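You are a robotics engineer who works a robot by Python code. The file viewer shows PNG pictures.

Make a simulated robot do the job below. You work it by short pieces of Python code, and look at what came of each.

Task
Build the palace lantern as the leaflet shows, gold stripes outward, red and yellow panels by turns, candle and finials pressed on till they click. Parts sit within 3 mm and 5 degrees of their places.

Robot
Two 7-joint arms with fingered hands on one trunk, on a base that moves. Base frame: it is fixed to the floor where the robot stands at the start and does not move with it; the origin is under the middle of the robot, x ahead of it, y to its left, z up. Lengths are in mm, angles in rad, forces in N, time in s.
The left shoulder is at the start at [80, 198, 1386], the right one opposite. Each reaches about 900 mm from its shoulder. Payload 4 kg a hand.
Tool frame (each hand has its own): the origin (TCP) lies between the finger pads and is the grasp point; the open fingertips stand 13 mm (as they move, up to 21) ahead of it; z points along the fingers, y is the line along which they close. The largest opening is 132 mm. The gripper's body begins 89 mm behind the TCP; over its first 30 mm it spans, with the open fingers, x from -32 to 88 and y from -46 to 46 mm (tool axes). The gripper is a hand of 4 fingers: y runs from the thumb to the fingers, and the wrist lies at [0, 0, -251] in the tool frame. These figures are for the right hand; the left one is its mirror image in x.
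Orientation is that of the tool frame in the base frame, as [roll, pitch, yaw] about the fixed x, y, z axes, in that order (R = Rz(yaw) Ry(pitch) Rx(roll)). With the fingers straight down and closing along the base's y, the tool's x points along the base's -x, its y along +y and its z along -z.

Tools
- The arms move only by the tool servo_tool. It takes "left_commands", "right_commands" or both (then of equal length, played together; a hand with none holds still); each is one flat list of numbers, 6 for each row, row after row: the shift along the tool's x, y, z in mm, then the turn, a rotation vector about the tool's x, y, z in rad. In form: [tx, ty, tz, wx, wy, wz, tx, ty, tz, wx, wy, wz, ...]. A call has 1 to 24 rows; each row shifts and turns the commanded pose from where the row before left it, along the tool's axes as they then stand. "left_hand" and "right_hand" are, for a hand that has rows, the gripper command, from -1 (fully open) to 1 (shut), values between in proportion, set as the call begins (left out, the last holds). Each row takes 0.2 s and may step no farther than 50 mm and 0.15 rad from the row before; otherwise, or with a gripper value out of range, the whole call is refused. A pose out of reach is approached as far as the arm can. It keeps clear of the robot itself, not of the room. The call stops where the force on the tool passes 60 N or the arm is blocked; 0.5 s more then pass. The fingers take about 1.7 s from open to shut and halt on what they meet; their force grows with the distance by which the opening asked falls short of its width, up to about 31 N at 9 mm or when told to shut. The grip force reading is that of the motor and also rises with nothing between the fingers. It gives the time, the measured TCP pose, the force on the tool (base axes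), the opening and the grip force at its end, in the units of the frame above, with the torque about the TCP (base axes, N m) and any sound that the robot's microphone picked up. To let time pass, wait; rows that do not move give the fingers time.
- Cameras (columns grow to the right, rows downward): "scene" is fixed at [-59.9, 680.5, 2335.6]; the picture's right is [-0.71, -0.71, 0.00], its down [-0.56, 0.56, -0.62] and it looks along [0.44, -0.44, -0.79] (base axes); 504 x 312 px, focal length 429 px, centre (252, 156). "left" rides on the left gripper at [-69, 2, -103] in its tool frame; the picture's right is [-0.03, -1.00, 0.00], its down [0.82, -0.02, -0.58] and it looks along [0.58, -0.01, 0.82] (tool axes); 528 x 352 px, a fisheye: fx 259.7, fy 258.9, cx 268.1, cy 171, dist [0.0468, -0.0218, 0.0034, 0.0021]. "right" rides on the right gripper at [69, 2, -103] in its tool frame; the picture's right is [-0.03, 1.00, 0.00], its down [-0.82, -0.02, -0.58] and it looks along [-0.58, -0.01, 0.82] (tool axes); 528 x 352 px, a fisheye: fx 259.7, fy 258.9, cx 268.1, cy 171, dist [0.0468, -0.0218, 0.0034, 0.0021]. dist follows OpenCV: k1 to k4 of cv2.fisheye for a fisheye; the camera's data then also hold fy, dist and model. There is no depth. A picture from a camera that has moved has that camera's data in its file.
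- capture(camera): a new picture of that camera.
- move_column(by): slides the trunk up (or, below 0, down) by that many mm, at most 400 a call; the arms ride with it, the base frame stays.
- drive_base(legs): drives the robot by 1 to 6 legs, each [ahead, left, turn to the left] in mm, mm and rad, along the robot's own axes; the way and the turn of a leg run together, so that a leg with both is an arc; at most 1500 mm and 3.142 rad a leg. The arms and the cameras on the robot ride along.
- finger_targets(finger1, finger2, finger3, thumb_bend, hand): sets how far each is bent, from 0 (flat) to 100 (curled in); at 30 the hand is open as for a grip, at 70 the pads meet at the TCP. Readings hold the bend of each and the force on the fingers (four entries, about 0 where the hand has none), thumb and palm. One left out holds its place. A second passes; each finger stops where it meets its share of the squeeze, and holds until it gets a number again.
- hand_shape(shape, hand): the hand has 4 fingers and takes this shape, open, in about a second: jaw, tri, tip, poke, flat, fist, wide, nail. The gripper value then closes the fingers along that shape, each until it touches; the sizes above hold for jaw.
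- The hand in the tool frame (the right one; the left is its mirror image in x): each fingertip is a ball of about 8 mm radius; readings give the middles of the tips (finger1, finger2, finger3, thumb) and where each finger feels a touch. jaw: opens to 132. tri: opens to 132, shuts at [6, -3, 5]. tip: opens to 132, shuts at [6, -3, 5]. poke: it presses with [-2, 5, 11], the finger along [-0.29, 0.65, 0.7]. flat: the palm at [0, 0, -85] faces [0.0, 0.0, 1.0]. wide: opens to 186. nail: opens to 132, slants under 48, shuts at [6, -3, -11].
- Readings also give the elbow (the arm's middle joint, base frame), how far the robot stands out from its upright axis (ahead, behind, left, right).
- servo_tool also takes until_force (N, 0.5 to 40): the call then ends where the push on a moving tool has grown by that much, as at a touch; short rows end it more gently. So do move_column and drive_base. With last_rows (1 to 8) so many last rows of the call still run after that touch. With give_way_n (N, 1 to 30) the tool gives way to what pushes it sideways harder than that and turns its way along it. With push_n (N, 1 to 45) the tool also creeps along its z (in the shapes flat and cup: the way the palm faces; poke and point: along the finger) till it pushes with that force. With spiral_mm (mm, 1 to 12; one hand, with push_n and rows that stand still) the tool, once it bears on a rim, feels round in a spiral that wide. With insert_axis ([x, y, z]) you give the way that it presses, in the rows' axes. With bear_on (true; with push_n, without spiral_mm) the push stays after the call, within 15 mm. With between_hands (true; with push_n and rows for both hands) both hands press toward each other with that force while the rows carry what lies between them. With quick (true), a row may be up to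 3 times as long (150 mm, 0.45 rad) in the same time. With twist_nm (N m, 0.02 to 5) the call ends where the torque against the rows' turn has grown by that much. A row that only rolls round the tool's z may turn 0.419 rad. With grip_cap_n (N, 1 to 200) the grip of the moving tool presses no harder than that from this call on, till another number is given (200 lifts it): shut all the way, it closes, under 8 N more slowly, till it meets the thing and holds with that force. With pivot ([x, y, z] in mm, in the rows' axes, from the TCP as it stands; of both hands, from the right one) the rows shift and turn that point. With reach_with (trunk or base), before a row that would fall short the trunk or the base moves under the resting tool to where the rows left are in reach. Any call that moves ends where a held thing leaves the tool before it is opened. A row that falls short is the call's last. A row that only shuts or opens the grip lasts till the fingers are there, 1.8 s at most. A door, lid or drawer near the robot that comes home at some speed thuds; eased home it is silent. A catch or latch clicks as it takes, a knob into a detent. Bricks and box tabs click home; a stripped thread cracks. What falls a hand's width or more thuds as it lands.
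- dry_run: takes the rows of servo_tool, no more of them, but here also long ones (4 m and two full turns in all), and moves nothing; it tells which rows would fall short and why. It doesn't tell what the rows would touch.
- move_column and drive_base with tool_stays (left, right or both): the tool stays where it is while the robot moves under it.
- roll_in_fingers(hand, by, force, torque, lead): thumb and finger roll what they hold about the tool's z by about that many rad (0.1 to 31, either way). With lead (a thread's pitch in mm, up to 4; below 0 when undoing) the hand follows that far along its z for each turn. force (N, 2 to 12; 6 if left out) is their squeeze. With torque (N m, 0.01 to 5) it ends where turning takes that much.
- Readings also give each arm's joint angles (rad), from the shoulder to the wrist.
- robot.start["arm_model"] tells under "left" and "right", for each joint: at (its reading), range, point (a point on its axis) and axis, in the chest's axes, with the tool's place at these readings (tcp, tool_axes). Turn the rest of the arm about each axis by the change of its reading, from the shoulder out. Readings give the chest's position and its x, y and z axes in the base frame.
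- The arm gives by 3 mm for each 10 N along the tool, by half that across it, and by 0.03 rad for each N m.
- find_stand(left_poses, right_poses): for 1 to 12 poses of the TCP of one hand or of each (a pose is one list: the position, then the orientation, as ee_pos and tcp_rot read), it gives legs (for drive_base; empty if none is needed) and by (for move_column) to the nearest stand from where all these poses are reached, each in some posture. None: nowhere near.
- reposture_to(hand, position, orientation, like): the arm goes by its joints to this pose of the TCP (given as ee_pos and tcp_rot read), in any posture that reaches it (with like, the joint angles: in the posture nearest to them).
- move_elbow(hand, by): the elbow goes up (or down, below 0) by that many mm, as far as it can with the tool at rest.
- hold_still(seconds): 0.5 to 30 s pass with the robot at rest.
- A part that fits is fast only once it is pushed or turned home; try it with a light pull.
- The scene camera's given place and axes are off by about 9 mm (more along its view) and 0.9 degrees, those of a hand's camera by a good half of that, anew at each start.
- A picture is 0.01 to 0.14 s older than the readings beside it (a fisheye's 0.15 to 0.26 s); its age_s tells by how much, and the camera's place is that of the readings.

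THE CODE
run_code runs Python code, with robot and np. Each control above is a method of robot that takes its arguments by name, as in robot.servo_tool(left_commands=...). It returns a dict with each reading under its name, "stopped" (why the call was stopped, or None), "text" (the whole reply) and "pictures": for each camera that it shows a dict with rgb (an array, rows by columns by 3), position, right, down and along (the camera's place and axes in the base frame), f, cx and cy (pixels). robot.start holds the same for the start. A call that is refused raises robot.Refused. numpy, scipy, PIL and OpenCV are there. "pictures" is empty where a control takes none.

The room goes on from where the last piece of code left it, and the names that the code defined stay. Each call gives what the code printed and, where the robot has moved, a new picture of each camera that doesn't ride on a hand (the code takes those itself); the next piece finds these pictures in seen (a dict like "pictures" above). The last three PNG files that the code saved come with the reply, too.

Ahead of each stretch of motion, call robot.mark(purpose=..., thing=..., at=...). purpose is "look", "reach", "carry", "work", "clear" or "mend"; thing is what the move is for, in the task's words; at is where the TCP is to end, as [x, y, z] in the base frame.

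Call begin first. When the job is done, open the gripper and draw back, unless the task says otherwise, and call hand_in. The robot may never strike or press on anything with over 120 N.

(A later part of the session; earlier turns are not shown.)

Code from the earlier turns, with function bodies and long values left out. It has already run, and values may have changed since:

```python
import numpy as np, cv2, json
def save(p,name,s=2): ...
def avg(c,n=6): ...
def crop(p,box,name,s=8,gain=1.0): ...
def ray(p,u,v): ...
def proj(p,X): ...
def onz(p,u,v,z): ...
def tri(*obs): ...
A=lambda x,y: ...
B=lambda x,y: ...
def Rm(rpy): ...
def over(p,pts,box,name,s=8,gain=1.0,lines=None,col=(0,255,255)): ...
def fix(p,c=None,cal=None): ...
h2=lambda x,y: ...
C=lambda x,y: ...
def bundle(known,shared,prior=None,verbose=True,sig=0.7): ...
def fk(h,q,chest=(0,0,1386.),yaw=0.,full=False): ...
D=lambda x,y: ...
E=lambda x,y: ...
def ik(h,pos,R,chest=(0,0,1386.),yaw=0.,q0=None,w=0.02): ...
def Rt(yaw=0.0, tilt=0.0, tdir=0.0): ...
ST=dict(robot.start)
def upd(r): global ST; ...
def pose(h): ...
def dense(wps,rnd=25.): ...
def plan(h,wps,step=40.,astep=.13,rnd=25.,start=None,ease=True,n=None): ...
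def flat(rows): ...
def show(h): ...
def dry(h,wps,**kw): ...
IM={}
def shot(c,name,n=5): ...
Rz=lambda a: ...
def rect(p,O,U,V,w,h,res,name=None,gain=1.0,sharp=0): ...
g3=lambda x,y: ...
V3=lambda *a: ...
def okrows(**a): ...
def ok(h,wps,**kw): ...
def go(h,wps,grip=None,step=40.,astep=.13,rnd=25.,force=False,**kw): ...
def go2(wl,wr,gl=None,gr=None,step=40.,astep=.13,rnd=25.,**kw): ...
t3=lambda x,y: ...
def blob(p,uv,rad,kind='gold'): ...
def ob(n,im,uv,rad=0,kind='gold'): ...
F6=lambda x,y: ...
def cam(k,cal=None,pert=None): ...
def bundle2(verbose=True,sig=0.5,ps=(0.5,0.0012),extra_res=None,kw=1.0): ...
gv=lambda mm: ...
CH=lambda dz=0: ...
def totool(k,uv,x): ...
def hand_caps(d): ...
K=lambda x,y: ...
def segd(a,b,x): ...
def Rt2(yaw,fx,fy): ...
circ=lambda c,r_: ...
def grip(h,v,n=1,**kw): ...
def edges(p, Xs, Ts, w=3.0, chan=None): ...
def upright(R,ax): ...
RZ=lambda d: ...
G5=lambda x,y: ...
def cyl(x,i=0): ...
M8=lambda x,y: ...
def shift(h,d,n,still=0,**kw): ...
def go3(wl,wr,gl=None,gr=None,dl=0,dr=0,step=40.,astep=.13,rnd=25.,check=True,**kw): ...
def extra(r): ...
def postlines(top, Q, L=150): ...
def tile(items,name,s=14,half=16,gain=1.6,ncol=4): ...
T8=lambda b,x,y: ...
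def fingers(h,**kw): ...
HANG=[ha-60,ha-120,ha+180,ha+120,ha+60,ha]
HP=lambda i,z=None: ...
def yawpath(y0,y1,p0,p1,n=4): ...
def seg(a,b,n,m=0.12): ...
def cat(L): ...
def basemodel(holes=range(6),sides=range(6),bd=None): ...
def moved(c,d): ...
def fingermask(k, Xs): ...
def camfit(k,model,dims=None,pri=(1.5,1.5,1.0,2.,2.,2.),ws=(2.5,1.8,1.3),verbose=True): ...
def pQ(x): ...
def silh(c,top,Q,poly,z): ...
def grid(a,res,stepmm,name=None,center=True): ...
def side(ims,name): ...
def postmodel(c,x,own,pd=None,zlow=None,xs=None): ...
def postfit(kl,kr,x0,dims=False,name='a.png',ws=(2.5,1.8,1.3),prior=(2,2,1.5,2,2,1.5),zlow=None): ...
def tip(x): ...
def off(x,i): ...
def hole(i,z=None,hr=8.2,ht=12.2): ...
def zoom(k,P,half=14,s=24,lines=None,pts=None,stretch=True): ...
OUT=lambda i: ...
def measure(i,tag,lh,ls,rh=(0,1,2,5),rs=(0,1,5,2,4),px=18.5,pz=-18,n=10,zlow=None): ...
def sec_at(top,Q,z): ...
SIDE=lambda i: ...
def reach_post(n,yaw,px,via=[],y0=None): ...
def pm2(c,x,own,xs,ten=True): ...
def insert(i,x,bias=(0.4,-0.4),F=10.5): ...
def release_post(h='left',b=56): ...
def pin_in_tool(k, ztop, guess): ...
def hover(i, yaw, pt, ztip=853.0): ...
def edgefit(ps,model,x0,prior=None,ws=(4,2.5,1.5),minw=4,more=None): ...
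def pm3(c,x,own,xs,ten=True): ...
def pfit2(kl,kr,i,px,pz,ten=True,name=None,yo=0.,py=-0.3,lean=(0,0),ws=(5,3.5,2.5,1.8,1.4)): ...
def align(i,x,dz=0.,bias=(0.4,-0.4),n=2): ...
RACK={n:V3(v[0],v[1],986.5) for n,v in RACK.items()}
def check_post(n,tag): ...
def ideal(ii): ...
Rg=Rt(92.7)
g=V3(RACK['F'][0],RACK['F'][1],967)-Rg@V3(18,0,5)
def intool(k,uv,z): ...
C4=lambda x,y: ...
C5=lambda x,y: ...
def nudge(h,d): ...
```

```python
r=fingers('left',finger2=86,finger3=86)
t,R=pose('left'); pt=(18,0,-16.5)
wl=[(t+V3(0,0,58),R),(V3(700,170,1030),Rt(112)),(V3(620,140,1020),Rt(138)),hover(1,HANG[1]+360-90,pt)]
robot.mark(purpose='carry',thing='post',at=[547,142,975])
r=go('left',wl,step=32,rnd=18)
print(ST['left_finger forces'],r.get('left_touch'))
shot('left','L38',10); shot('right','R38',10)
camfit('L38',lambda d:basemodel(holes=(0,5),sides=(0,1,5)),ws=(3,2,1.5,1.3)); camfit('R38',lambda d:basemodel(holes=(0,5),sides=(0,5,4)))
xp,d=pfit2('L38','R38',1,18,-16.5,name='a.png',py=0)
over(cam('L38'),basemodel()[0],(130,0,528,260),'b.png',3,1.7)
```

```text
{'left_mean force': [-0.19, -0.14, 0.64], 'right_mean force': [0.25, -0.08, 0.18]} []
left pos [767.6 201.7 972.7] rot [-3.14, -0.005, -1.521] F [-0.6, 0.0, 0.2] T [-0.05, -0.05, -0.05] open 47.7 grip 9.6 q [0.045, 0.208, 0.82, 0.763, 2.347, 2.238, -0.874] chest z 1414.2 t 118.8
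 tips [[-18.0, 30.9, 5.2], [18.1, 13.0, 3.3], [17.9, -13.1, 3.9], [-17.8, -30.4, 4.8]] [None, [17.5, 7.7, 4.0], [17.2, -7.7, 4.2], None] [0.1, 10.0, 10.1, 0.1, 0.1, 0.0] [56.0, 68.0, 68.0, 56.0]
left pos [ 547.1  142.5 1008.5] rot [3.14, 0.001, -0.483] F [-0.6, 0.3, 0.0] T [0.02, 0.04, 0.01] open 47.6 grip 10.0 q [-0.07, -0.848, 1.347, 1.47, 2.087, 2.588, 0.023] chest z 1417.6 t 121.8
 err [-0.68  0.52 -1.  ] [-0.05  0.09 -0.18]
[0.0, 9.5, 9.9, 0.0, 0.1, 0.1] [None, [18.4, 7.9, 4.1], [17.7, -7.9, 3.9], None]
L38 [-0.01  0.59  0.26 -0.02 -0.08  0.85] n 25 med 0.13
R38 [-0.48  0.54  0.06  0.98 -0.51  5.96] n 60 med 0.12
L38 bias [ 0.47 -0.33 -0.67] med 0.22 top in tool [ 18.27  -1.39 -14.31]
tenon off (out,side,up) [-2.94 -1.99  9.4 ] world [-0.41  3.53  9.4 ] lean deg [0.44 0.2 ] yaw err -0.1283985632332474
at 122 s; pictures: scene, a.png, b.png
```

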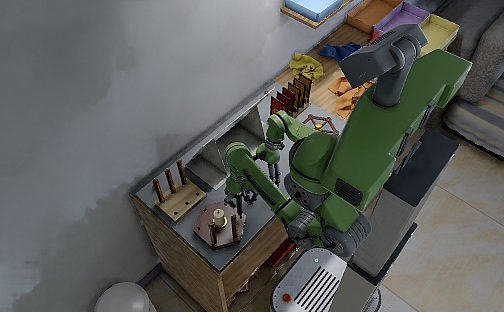

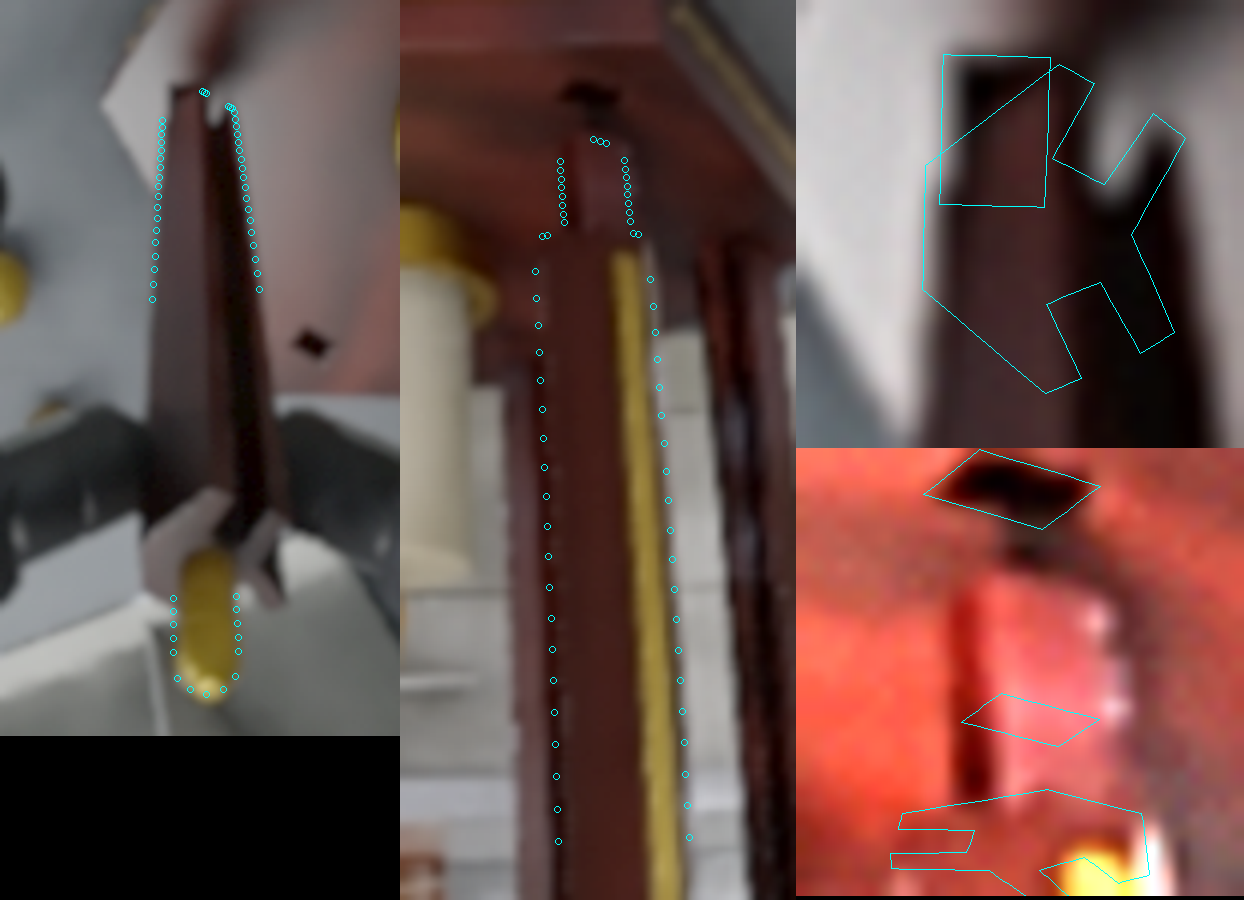

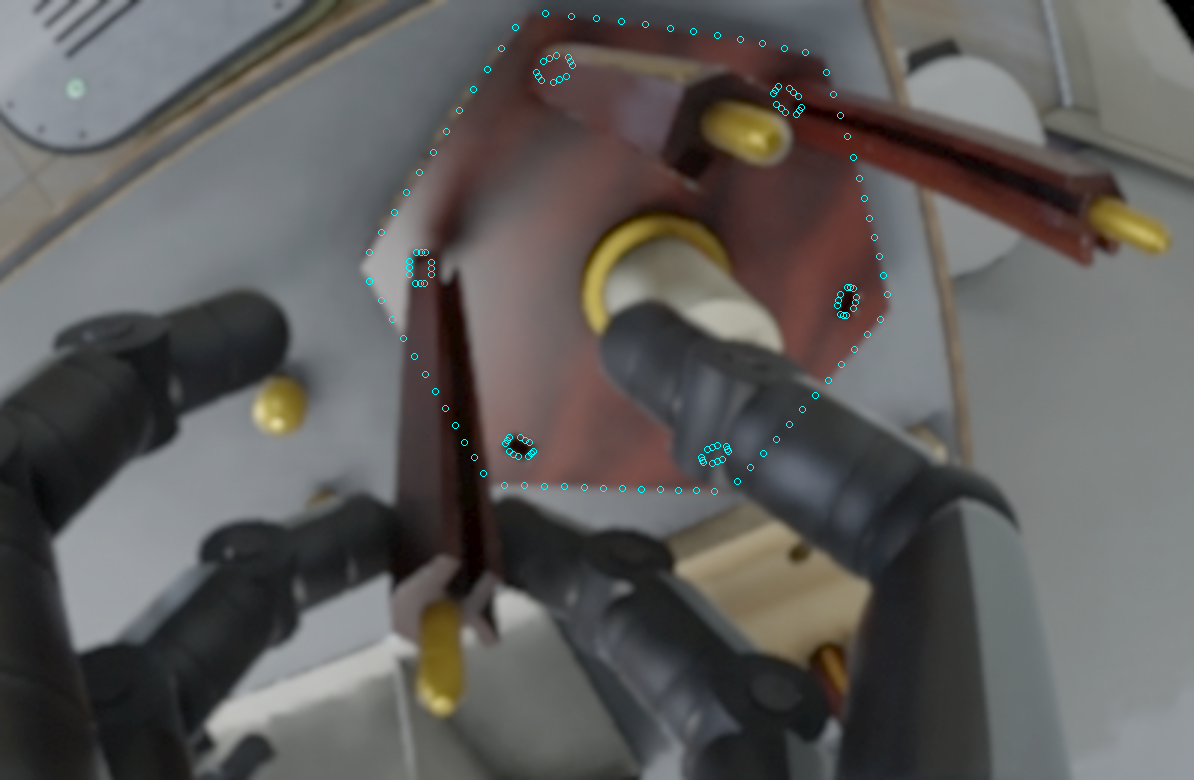

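```python
camfit('L38',lambda d:basemodel(holes=(0,4),sides=(0,1,3,2)),ws=(2,1.5,1.3))
xp,d=pfit2('L38','R38',1,18,-15.5,py=0)
def insert(i,x,bias=(0.4,-0.6),F=10.5):
    t,R=pose('left'); d=tip(x)-(HP(i)+bias[0]*OUT(i)+bias[1]*SIDE(i)); h=d[2]
    V=lambda v:list(R.T@np.array(v,float))+[0,0,0]
    w=-V3(x[3],x[4],0)/100; tp=tip(x)-t; dl=np.cross(w,-tp)
    rows=[list(R.T@(V3(-d[0],-d[1],-(h-5)/2)+dl))+list(R.T@w),V((0,0,-(h-5)/2))]+[V((0,0,-1.75))]*4+[V((0,0,-2.5))]*10
    z0=t[2]; r=upd(robot.servo_tool(left_commands=flat(rows),until_force=F)); extra(r); show('left')
    print('tenon depth about',z0-pose('left')[0][2]-h,r.get('left_touch'),ST['left_finger forces']); return r
robot.mark(purpose='work',thing='post',at=[547,140,975])
r=insert(1,xp)
shot('left','L39',8); shot('right','R39',8)
camfit('R39',lambda d:basemodel(holes=(0,5),sides=(0,5,4)))
side([over(cam('L39'),None,(220,20,340,260),None,4,1.7),over(cam('R39'),None,(220,130,380,330),None,5,1.3,ideal((1,)))],'a.png')
```

```text
L38 [-0.07  0.26 -0.22 -0.48 -0.4   4.57] n 40 med 0.12
L38 bias [ 0.42 -0.77 -0.47] med 0.22 top in tool [ 19.23  -1.73 -13.6 ]
tenon off (out,side,up) [-2.83 -1.61  8.22] world [-0.12  3.26  8.22] lean deg [0.49 0.43] yaw err 0.08463009647954323
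left pos [546.5 141.6 976.6] rot [3.137, -0.011, -0.484] F [-0.2, 0.2, 6.2] T [-0.02, -0.1, 0.0] open 47.6 grip 11.4 q [-0.068, -0.789, 1.173, 1.536, 2.196, 2.459, 0.122] chest z 1417.8 t 125.4
tenon depth about 23.677280221926594 [None, [17.6, 7.3, 2.7], [16.7, -8.0, 2.2], None] [0.0, 10.7, 12.6, 0.1, 0.0, 0.0]
R39 [-1.58  2.04 -0.16 -0.2  -0.18  1.55] n 60 med 0.1
at 125 s; pictures: scene, a.png
```

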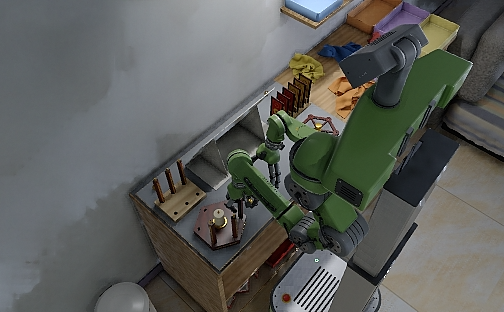

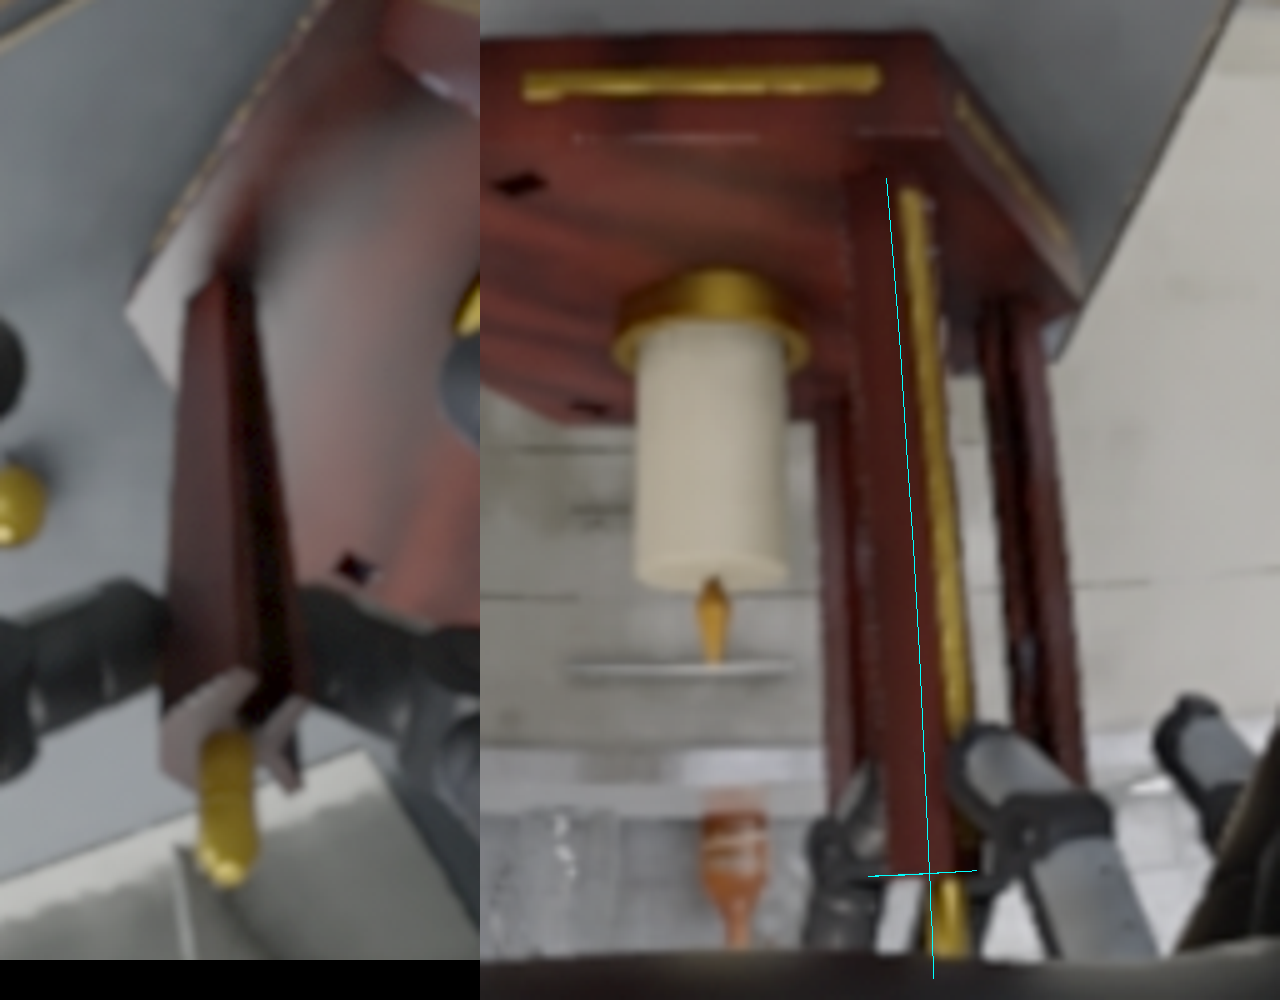

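```python
release_post()
RACK={n:V3(v[0],v[1],988.6) for n,v in RACK.items()}
RACK['C']+=V3(0,2,0); RACK['B']+=V3(0,1.5,0); RACK['A']+=V3(0,1,0)
def reach_post(n,yaw,px,via=[],zr=1040):
    t,R=pose('left'); Rg=Rt(yaw); g=V3(RACK[n][0],RACK[n][1],967)-Rg@V3(px,0,5)
    robot.mark(purpose='reach',thing='post',at=[float(v) for v in g])
    w=[(V3(t[0],t[1],zr),R)]+via+[(V3(g[0],g[1],1046),Rg),(g,Rg)]
    return go('left',w,step=34,astep=.14,rnd=12)
r=reach_post('C',92.7,18,via=[(V3(680,190,1046),Rt(125))])
check_post('C','40')
shot('right','R40',6); camfit('R40',lambda d:basemodel(holes=(0,5),sides=(0,5,4)))
over(cam('R40'),None,(200,130,400,330),'b.png',4,1.3,ideal((1,2,3)))
```

```text
{'left_mean force': [0.22, 0.04, 1.14], 'right_mean force': [0.03, -0.34, -0.08]} []
left pos [545.4 142.6 974. ] rot [3.138, -0.009, -0.483] F [-0.3, 0.1, -0.3] T [-0.01, 0.0, -0.01] open 47.6 grip 0.1 q [-0.07, -0.787, 1.169, 1.532, 2.197, 2.457, 0.126] chest z 1417.8 t 126.5
 tips [[-18.0, 30.9, 5.2], [18.1, 32.2, 5.0], [18.2, -31.8, 4.4], [-17.8, -30.4, 4.8]] None [0.1, 0.0, 0.1, 0.0, 0.0, 0.0] [56.0, 56.0, 56.0, 56.0]
left pos [853.2 206.6 974.1] rot [-3.138, 0.0, -1.523] F [0.2, -0.1, 0.0] T [-0.01, 0.02, 0.0] open 47.6 grip 0.1 q [0.031, 0.73, 0.452, 0.398, 2.525, 1.913, -0.682] chest z 1417.3 t 130.1
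 err [2.33 1.8  2.1 ] [ 0.01 -0.21  0.04]
expected in tool [ 19.69   2.38 -14.51]
R40 [-1.81  2.41 -0.15 -0.01  0.11  0.56] n 60 med 0.11
at 130 s; pictures: scene, a.png, b.png
```

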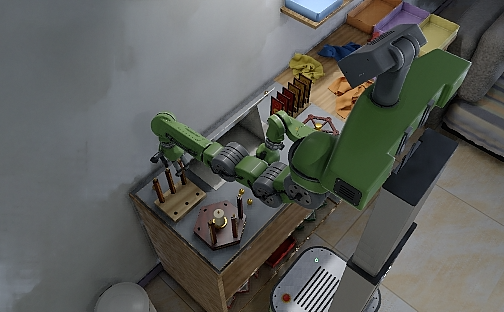

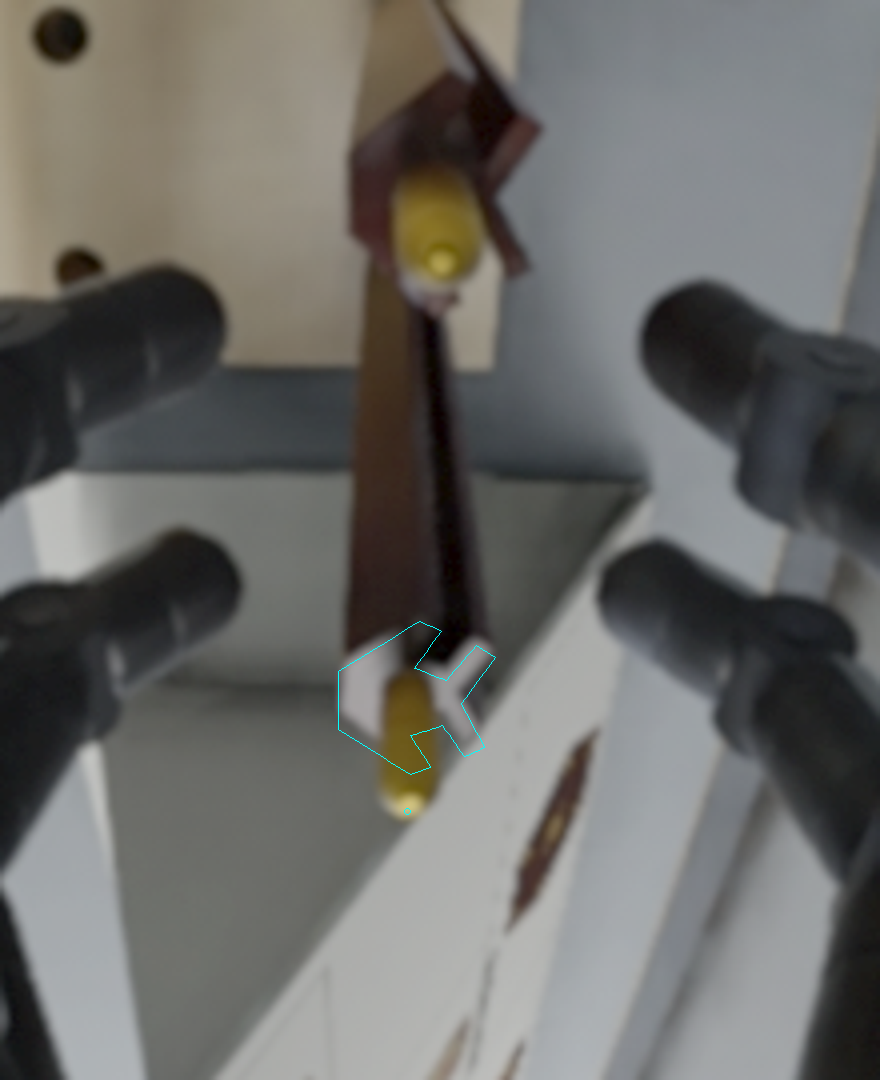

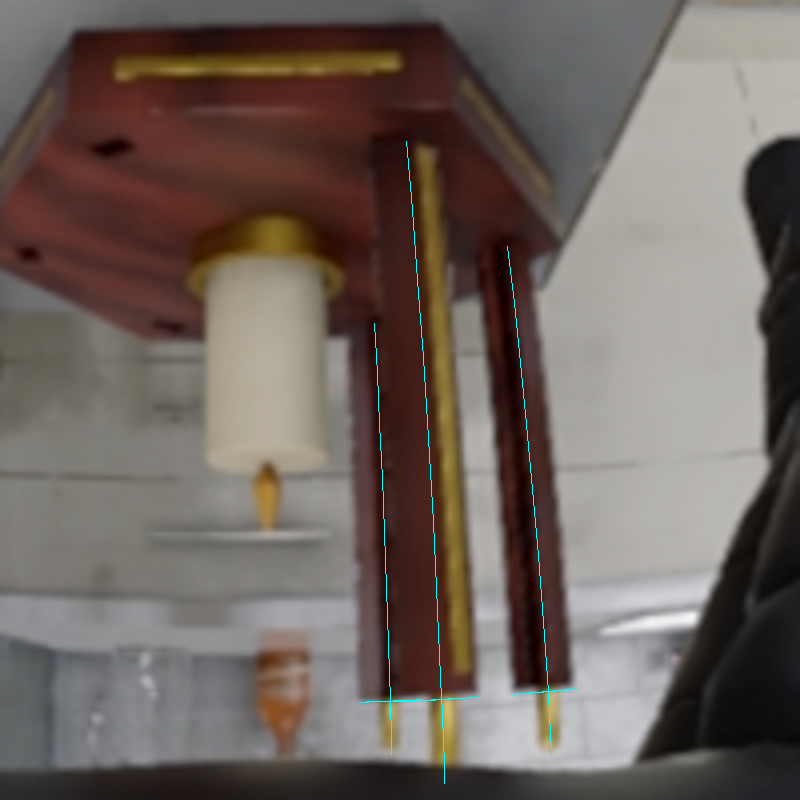

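```python
print('C',intool('L40',C4(409,795),1005.6))
nudge('left',(0.7,1.8,1.5))
r=fingers('left',finger2=84,finger3=84)
tc=r['left_touch']; assert tc[1] and tc[2] and abs(tc[1][1]+tc[2][1])<5 and ST['left_finger forces'][1]>6
t,R=pose('left'); pt=(18,0,-16)
wl=[(t+V3(0,0,58),R),(V3(750,208,1030),Rt(105)),(V3(690,170,1025),Rt(165)),hover(0,HANG[0]+360-90,pt)]
robot.mark(purpose='carry',thing='post',at=[633,127,975])
r=go('left',wl,step=32,astep=.14,rnd=18)
print(ST['left_finger forces'],r.get('left_touch'))
shot('left','L41',10); shot('right','R41',10)
camfit('L41',lambda d:basemodel(holes=(5,4),sides=(5,0,4)),ws=(3,2,1.5,1.3)); camfit('R41',lambda d:basemodel(holes=(0,5),sides=(0,5,4)))
xp,d=pfit2('L41','R41',0,18,-16,name='a.png',py=0)
over(cam('L41'),basemodel()[0],(130,0,528,260),'b.png',3,1.7)
```

```text
C [ 17.15   2.3  -31.51]
{'left_mean force': [-0.19, -0.03, 0.15], 'right_mean force': [0.28, 0.0, 0.08]} []
left pos [850.4 204.1 973. ] rot [-3.136, 0.0, -1.523] F [1.6, 0.0, 0.3] T [0.0, -0.02, 0.0] open 47.6 grip 9.8 q [0.03, 0.71, 0.463, 0.408, 2.524, 1.915, -0.681] chest z 1417.3 t 131.8
 tips [[-18.0, 30.9, 5.2], [17.5, 12.7, 0.5], [18.2, -12.5, 0.6], [-17.8, -30.4, 4.8]] [None, [18.4, 8.6, 1.1], [18.9, -8.1, 1.8], None] [0.1, 9.6, 9.8, 0.1, 0.0, 0.0] [56.0, 69.0, 69.0, 56.0]
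left pos [ 632.5  126.5 1005.8] rot [-3.138, 0.006, 0.569] F [0.5, -0.1, -1.0] T [0.0, 0.0, 0.0] open 47.6 grip 10.8 q [-0.12, -0.431, 1.196, 1.223, 2.04, 2.646, 1.079] chest z 1415.5 t 136.1
 err [-0.99 -1.21 -4.2 ] [-0.01  0.4   0.1 ]
[0.0, 9.8, 10.2, 0.0, 0.1, 0.0] [None, [18.0, 7.8, 0.5], [17.3, -8.0, 0.3], None]
L41 [-0.64  0.85  3.11  0.95  0.06 -0.4 ] n 35 med 0.13
R41 [-1.42 -0.94 -0.54  5.19  0.1   5.47] n 60 med 0.13
L41 bias [ 0.26  0.17 -0.48] med 0.18 top in tool [ 17.44  -0.8  -13.58]
tenon off (out,side,up) [-1.13 -4.11  8.75] world [-4.07 -1.25  8.75] lean deg [-0.42  0.54] yaw err 0.07345881496178208
at 136 s; pictures: scene, a.png, b.png
```

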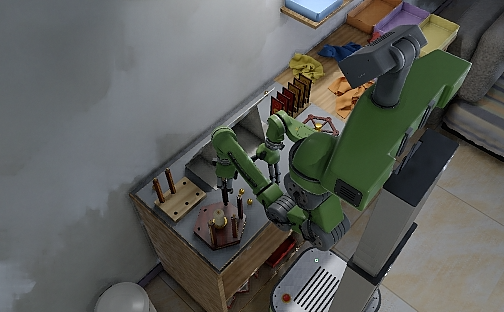

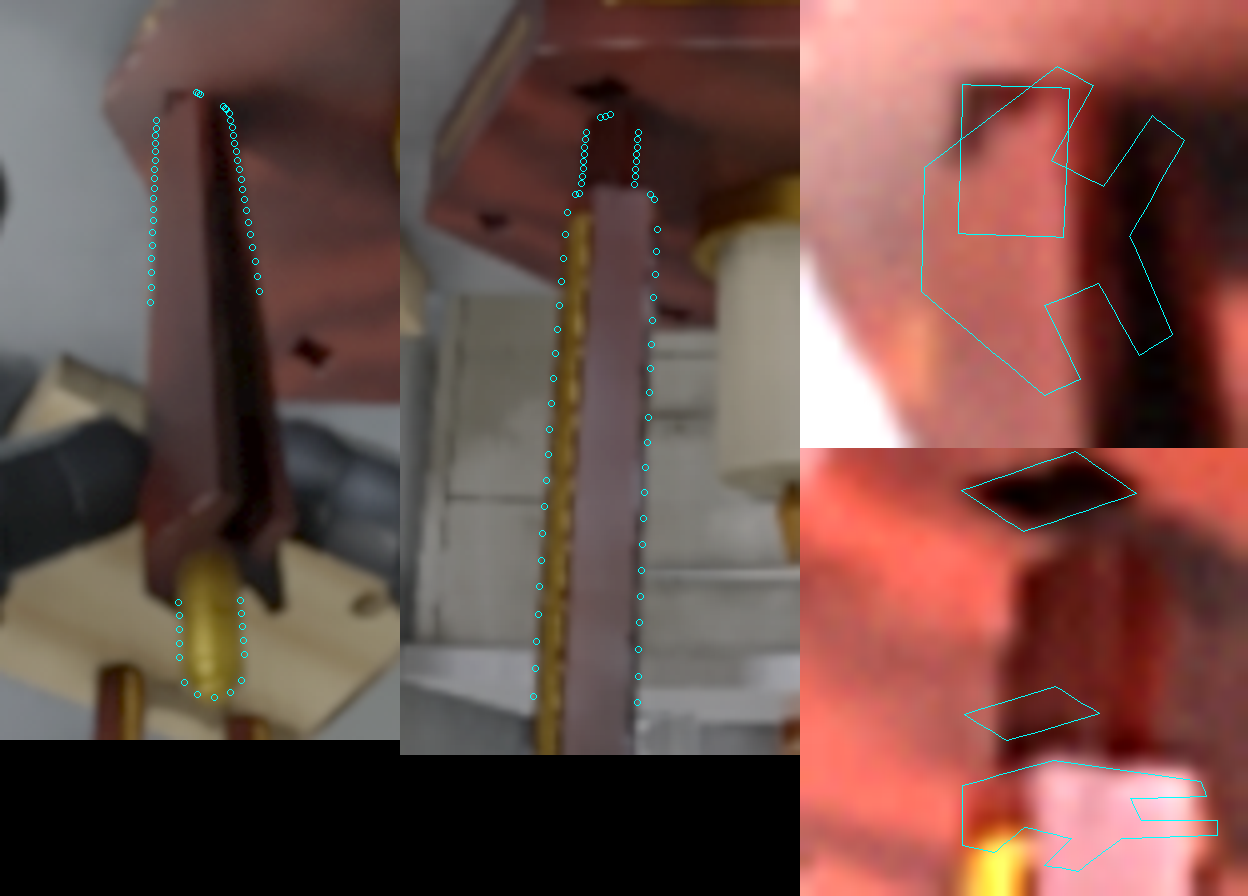

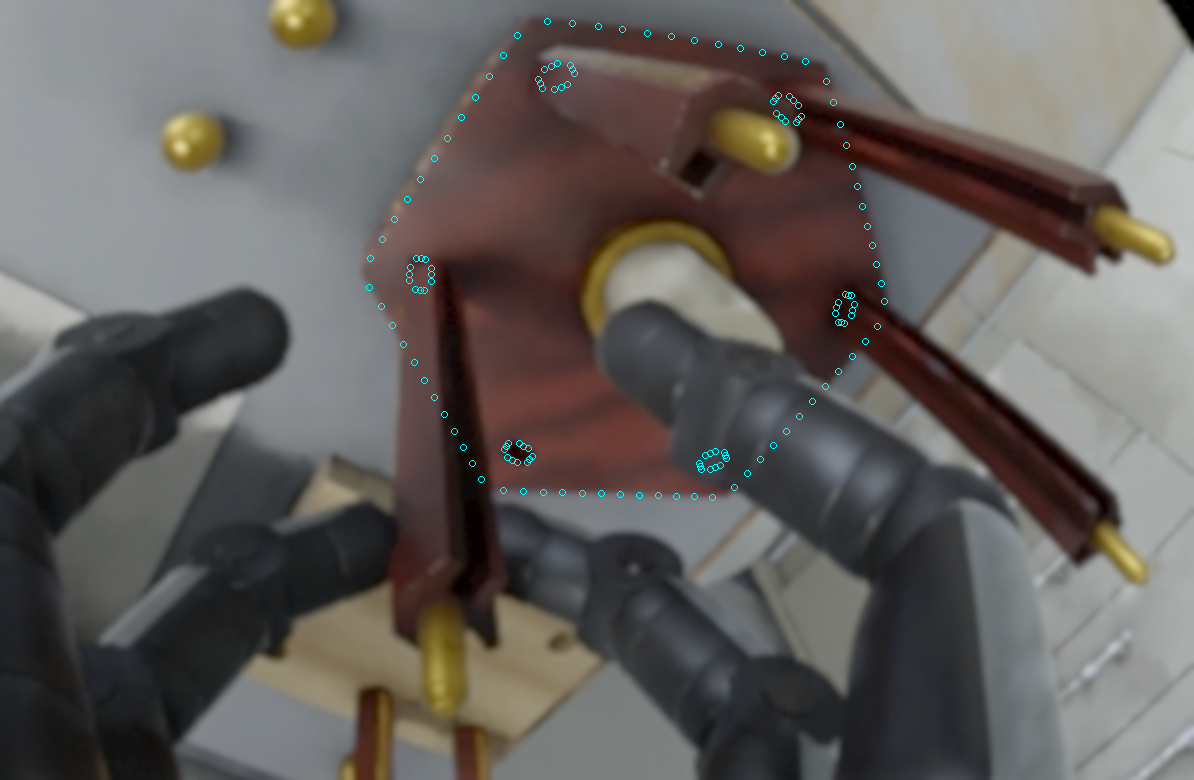

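```python
import inspect
print(xp, RACK)
print(pose('left')[0],pose('right')[0])
```

```text
[ 646.21  137.4  1022.4    -0.74    0.94  122.58] {'A': array([844.89, 305.73, 988.6 ]), 'B': array([847.93, 247.02, 988.6 ]), 'C': array([851.71, 186.82, 988.6 ]), 'D': array([765.66, 300.  , 988.6 ]), 'E': array([768.36, 241.37, 988.6 ]), 'F': array([770.85, 180.85, 988.6 ])}
[ 632.5  126.5 1005.8] [606.5 -17.8 924.2]
at 136 s; pictures: none, as the robot has not moved
```

```python
robot.mark(purpose='work',thing='post',at=[float(v) for v in pose('left')[0]+V3(4,3,-30)])
r=insert(0,xp)
shot('right','R42',5); shot('left','L42',5)
over(cam('R42'),None,(150,20,400,330),'a.png',3,1.3,ideal((0,1,2,3)))
```

```text
left pos [634.9 126.  975.8] rot [-3.136, -0.011, 0.57] F [-0.4, -1.6, 5.7] T [0.03, -0.05, -0.05] open 47.6 grip 12.0 q [-0.122, -0.377, 1.038, 1.286, 2.129, 2.522, 1.175] chest z 1416.2 t 139.6
tenon depth about 21.251534720683594 [None, [17.5, 7.4, 0.9], [18.3, -8.0, 0.5], None] [0.1, 11.7, 12.2, 0.1, 0.0, 0.0]
at 140 s; pictures: scene, a.png
```

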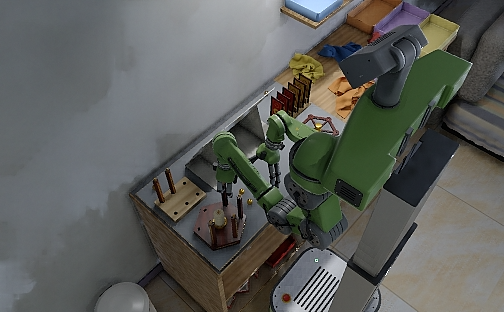

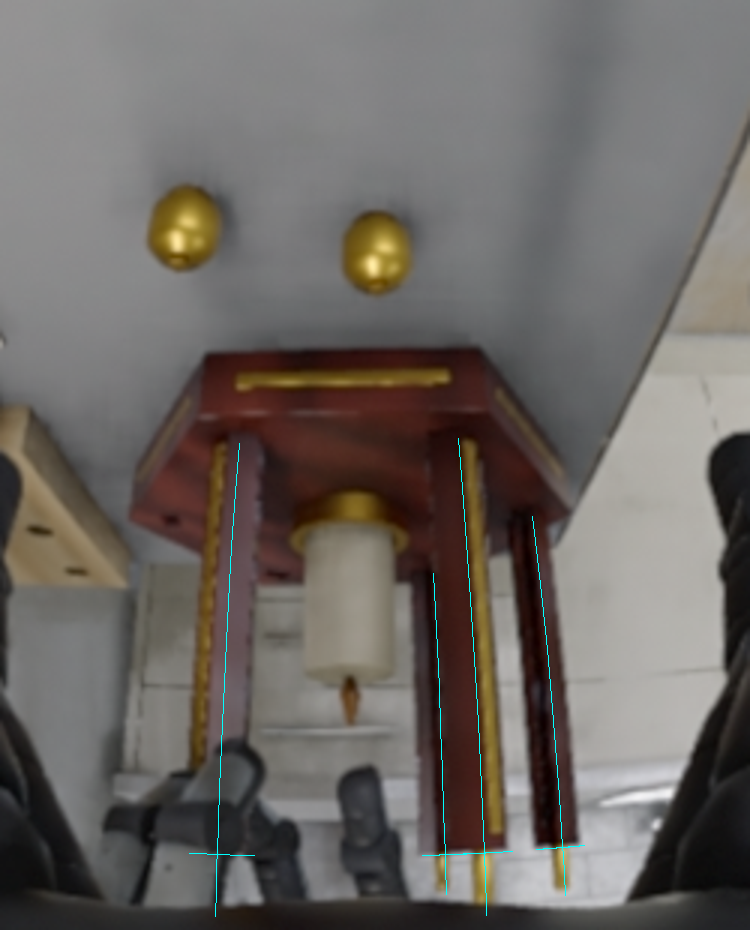

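```python
c=cam('R42')
a=over(c,None,(200,140,260,200),None,10,1.6,[sec_at(HP(0),RZ(HANG[0]+180),0)])
b=over(c,None,(275,140,335,200),None,10,1.6,[sec_at(HP(1),RZ(HANG[1]+180),0)])
side([a,b],'a.png')
over(cam('L42'),None,(150,20,400,330),'b.png',3,1.6,ideal((0,))+[sec_at(HP(0),RZ(HANG[0]+180),0)])
print(r['text'])
```

```text
clock: 139.6
left_ee_pos: [634.9, 126.0, 975.8]
left_tcp_rot: [-3.136, -0.011, 0.57]
left_force: [-0.4, -1.6, 5.7]
left_torque: [0.03, -0.05, -0.05]
left_opening: 47.6
left_finger_force: 12.0
left_shape: fingers
left_bend: [56.0, 69.0, 69.0, 56.0]
left_finger forces: [0.1, 11.7, 12.2, 0.1, 0.0, 0.0]
left_fingertips: [[-18.0, 30.9, 5.2], [17.5, 12.7, 0.5], [17.8, -12.8, -0.5], [-17.8, -30.4, 4.8]]
left_touch: [-, [17.5, 7.4, 0.9], [18.3, -8.0, 0.5], -]
left_joint angles: [-0.122, -0.377, 1.038, 1.286, 2.129, 2.522, 1.175]
left_elbow: [335.8, 140.2, 1148.9]
right_ee_pos: [606.0, -18.1, 924.4]
right_tcp_rot: [-3.14, 0.441, -1.527]
right_force: [-0.1, 0.0, -0.5]
right_torque: [0.01, 0.0, 0.02]
right_opening: 131.6
right_finger_force: 0.0
right_shape: jaw
right_bend: [30.0, 30.0, 30.0, 30.0]
right_finger forces: [0.0, 0.0, 0.1, 0.1, 0.0, 0.0]
right_fingertips: [[18.6, 74.3, 5.0], [-17.5, 73.7, 5.4], [-18.3, -74.2, 4.7], [18.6, -73.6, 4.7]]
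right_joint angles: [-0.312, -0.222, 0.442, 1.656, 2.84, 2.101, -0.276]
right_elbow: [329.3, -241.6, 1095.8]
left joints allow a turn about the tool's z of: [4.363, -2.094]
trunk travel left (down, up): [-824.0, 16.0]
robot x, y, heading: [197.5, -65.2, 0.08]
stands out: [506.0, 275.0, 275.0, 283.0]
chest position: [203.2, -63.3, 1416.2]
chest axes: [[0.9967, 0.0809, -0.0011], [-0.0809, 0.9967, 0.0001], [0.0011, 0.0, 1.0]]
at 140 s; pictures: a.png, b.png
```

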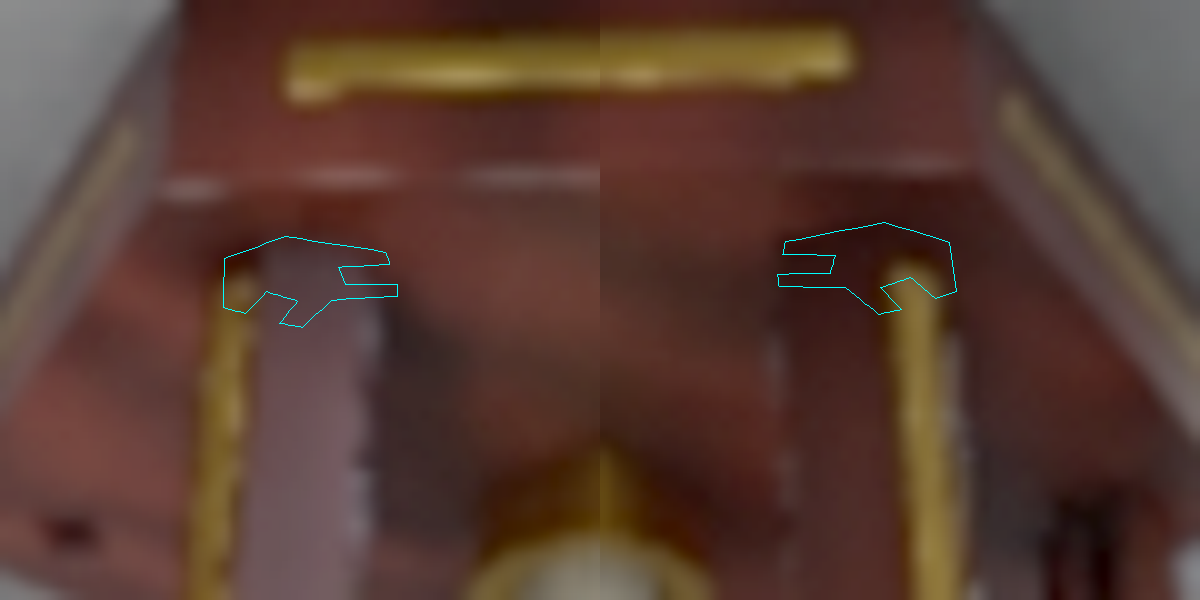

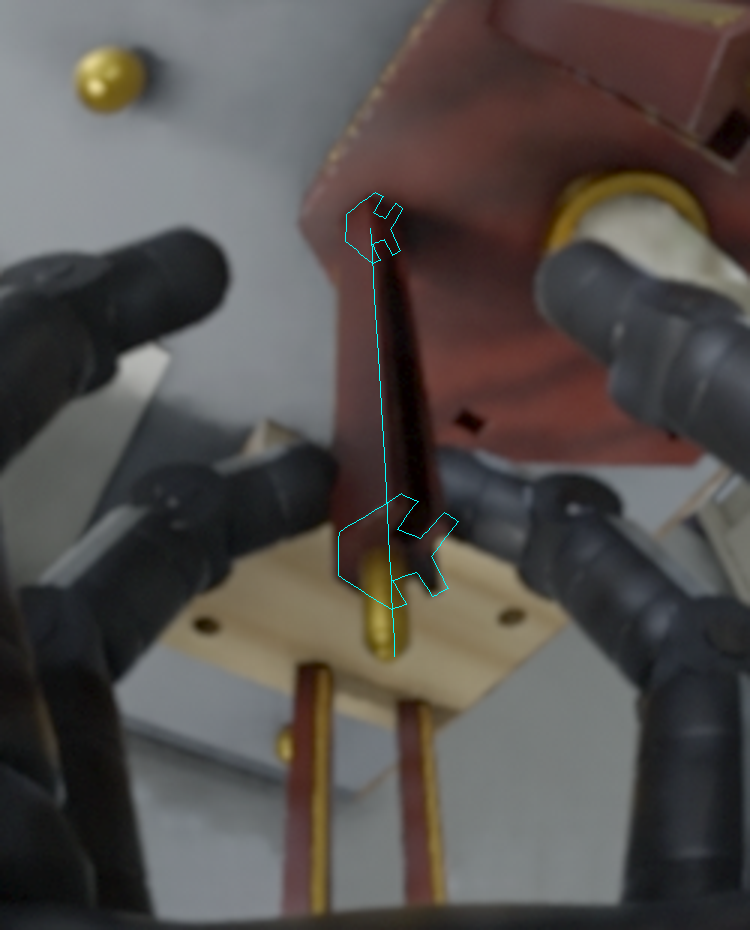

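```python
release_post()
t,R=pose('left'); Rg=Rt(272.7); g=V3(RACK['B'][0],RACK['B'][1],967)-Rg@V3(18,0,5)
print(g)
w=[(V3(t[0],t[1],1045),R),(V3(740,200,1055),Rt(245)),(V3(g[0],g[1],1046),Rg),(g,Rg)]
print(ok('left',w,step=34,astep=.14,rnd=12))
```

```text
{'left_mean force': [-0.02, 0.1, 1.07], 'right_mean force': [-0.2, -0.1, -0.12]} []
left pos [635.  126.5 973.1] rot [-3.135, -0.007, 0.566] F [0.5, 0.0, -0.6] T [0.01, -0.01, -0.03] open 47.6 grip 0.1 q [-0.122, -0.377, 1.033, 1.285, 2.133, 2.52, 1.178] chest z 1416.3 t 140.8
 tips [[-18.0, 30.9, 5.2], [18.4, 31.1, 4.4], [18.0, -31.2, 5.6], [-17.8, -30.4, 4.8]] None [0.0, 0.0, 0.0, 0.0, 0.0, 0.0] [56.0, 56.0, 56.0, 56.0]
[848.78 229.04 972.  ]
True
at 141 s; pictures: scene
```

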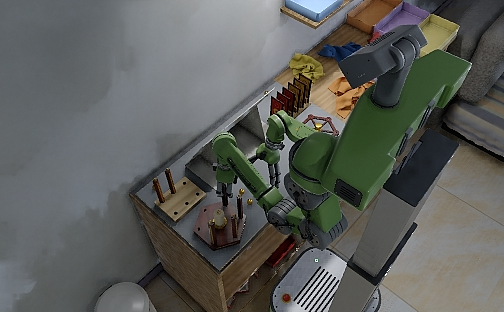

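```python
reach_post('B',272.7,18,via=[(V3(740,190,1055),Rt(245))],zr=1045)
check_post('B','43')
```

```text
left pos [848.4 228.2 971.2] rot [-3.139, 0.004, 1.618] F [0.0, -1.4, 0.8] T [0.04, -0.01, -0.02] open 47.6 grip 0.0 q [0.072, 0.777, 0.236, 0.642, 2.464, 2.033, 2.356] chest z 1413.6 t 143.9
 err [-0.38 -0.84 -0.8 ] [-0.24  0.14  0.  ]
expected in tool [ 18.75   0.38 -17.48]
at 144 s; pictures: scene, a.png
```

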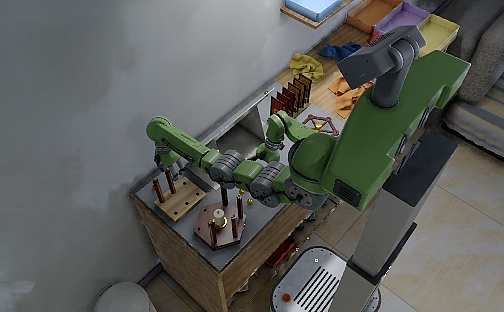

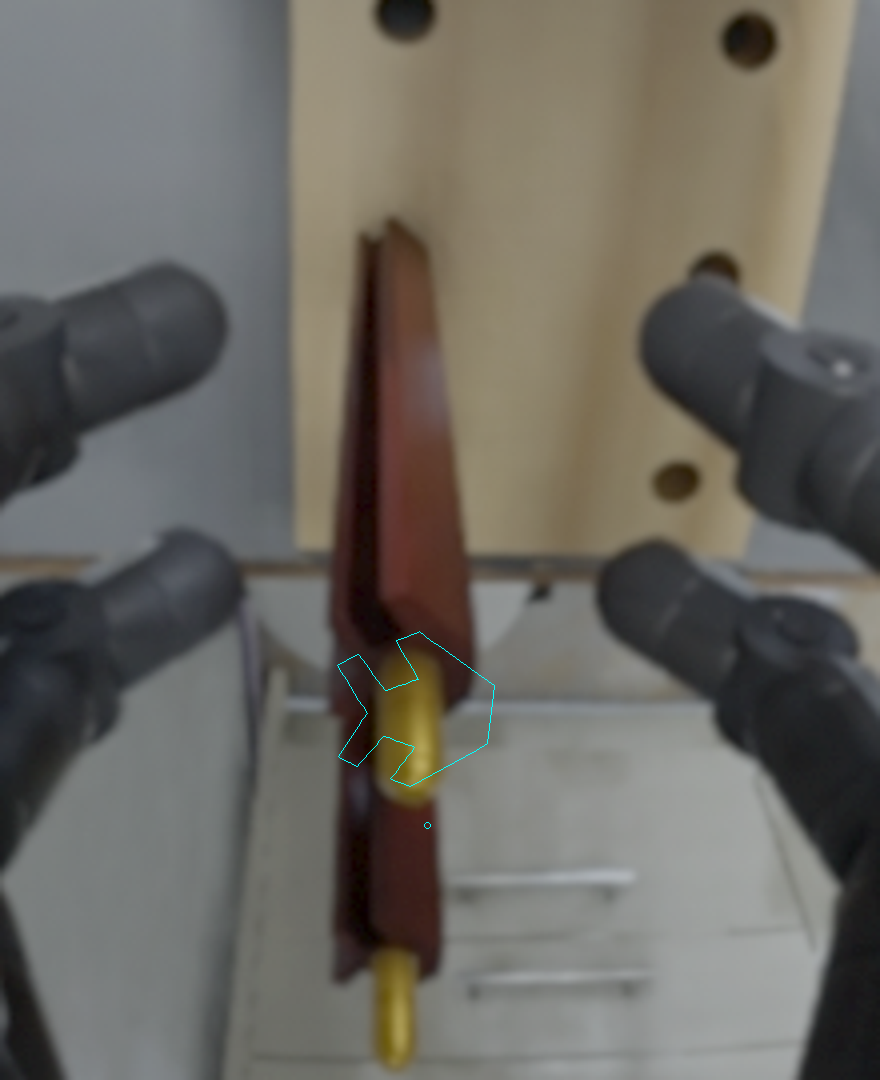

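```python
print(intool('L43',C4(408,773),1005.6))
```

```text
[ 10.87   2.63 -34.45]
at 144 s; pictures: none, as the robot has not moved
```

```python
print(intool('L43',C4(395,235),836.6), intool('L43',C4(392,217),836.6), intool('L43',C4(383,595),988.6))
P=onz(cam('L43'),*C4(408,773),1005.6); print(P)
print(onz(cam('L43'),*C4(396,1050),1005.6),RACK['A'])
for n,uv in (('C',(406,12)),('F',(749,41)),('E',(715,275)),('D',(677,481))): print(n,onz(cam('L43'),*C4(*uv),836.6),RACK[n])
L=[sec_at(V3(P[0],P[1],z),RZ(2.7),0) for z in(988.6,836.6)]
over(cam('L43'),[P],(170,30,390,300),'a.png',4,1.7,L)
```

```text
[  8.08   3.95 134.56] [  3.64   4.79 134.57] [  1.67   5.44 -17.42]
[ 850.6   239.32 1005.6 ]
[ 847.46  294.81 1005.6 ] [844.89 305.73 988.6 ]
C [853.27 183.3  836.6 ] [851.71 186.82 988.6 ]
F [775.24 179.86 836.6 ] [770.85 180.85 988.6 ]
E [772.45 237.92 836.6 ] [768.36 241.37 988.6 ]
D [769.9 297.  836.6] [765.66 300.   988.6 ]
at 144 s; pictures: a.png
```

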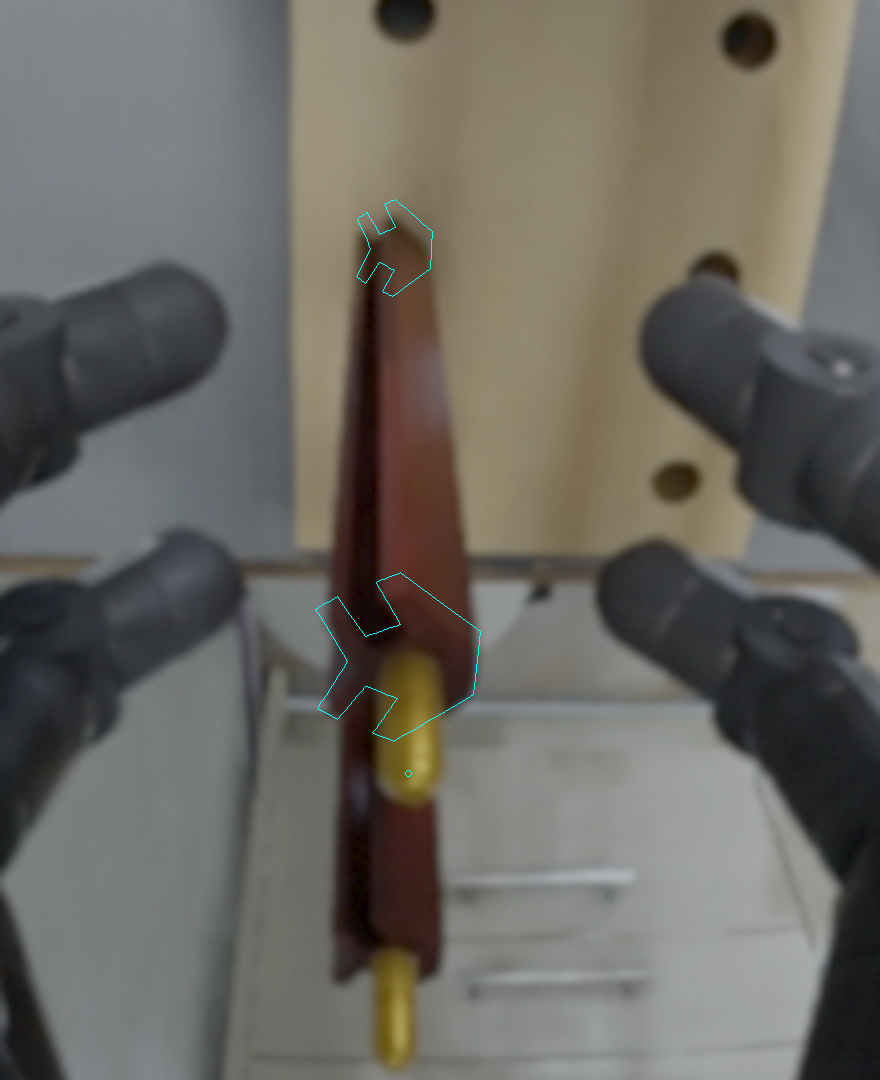

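```python
print([(k,np.round(IM[k]['st']['left_ee_pos'])) for k in list(IM)[-16:] if k[0]=='L'])
# scale from the two pins
c=cam('L43')
for z in(1005.6,1003,1001.5,1000):
    a=onz(c,*C4(396,1050),z); b=onz(c,*C4(408,773),z); print(z,np.linalg.norm(a-b),intool('L43',C4(408,773),z))
print(np.linalg.norm(RACK['A']-RACK['B']),np.linalg.norm(RACK['C']-RACK['B']),np.linalg.norm(RACK['D']-RACK['E']),np.linalg.norm(RACK['F']-RACK['E']))
P=onz(c,*C4(408,773),1001.5)
L=[sec_at(V3(P[0],P[1],z),RZ(2.7),0) for z in(988.6-4.1,836.6-4.1)]
over(c,[P],(170,30,390,300),'a.png',4,1.7,L)
```

```text
[('L35', array([ 524.,  190., 1030.])), ('L36', array([773., 196., 972.])), ('L37', array([768., 202., 973.])), ('L38', array([ 547.,  142., 1008.])), ('L39', array([546., 142., 977.])), ('L40', array([853., 207., 974.])), ('L41', array([ 632.,  126., 1006.])), ('L42', array([635., 126., 976.])), ('L43', array([848., 228., 971.]))]
1005.6 55.575128928765544 [ 10.87   2.63 -34.45]
1003 57.59633602224032 [ 13.57   2.5  -31.86]
1001.5 58.76241703770654 [ 15.13   2.43 -30.37]
1000 59.92849805317282 [ 16.69   2.35 -28.87]
58.794612503594415 60.31961070746256 58.69273064696187 60.56835232218901
at 144 s; pictures: a.png
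```

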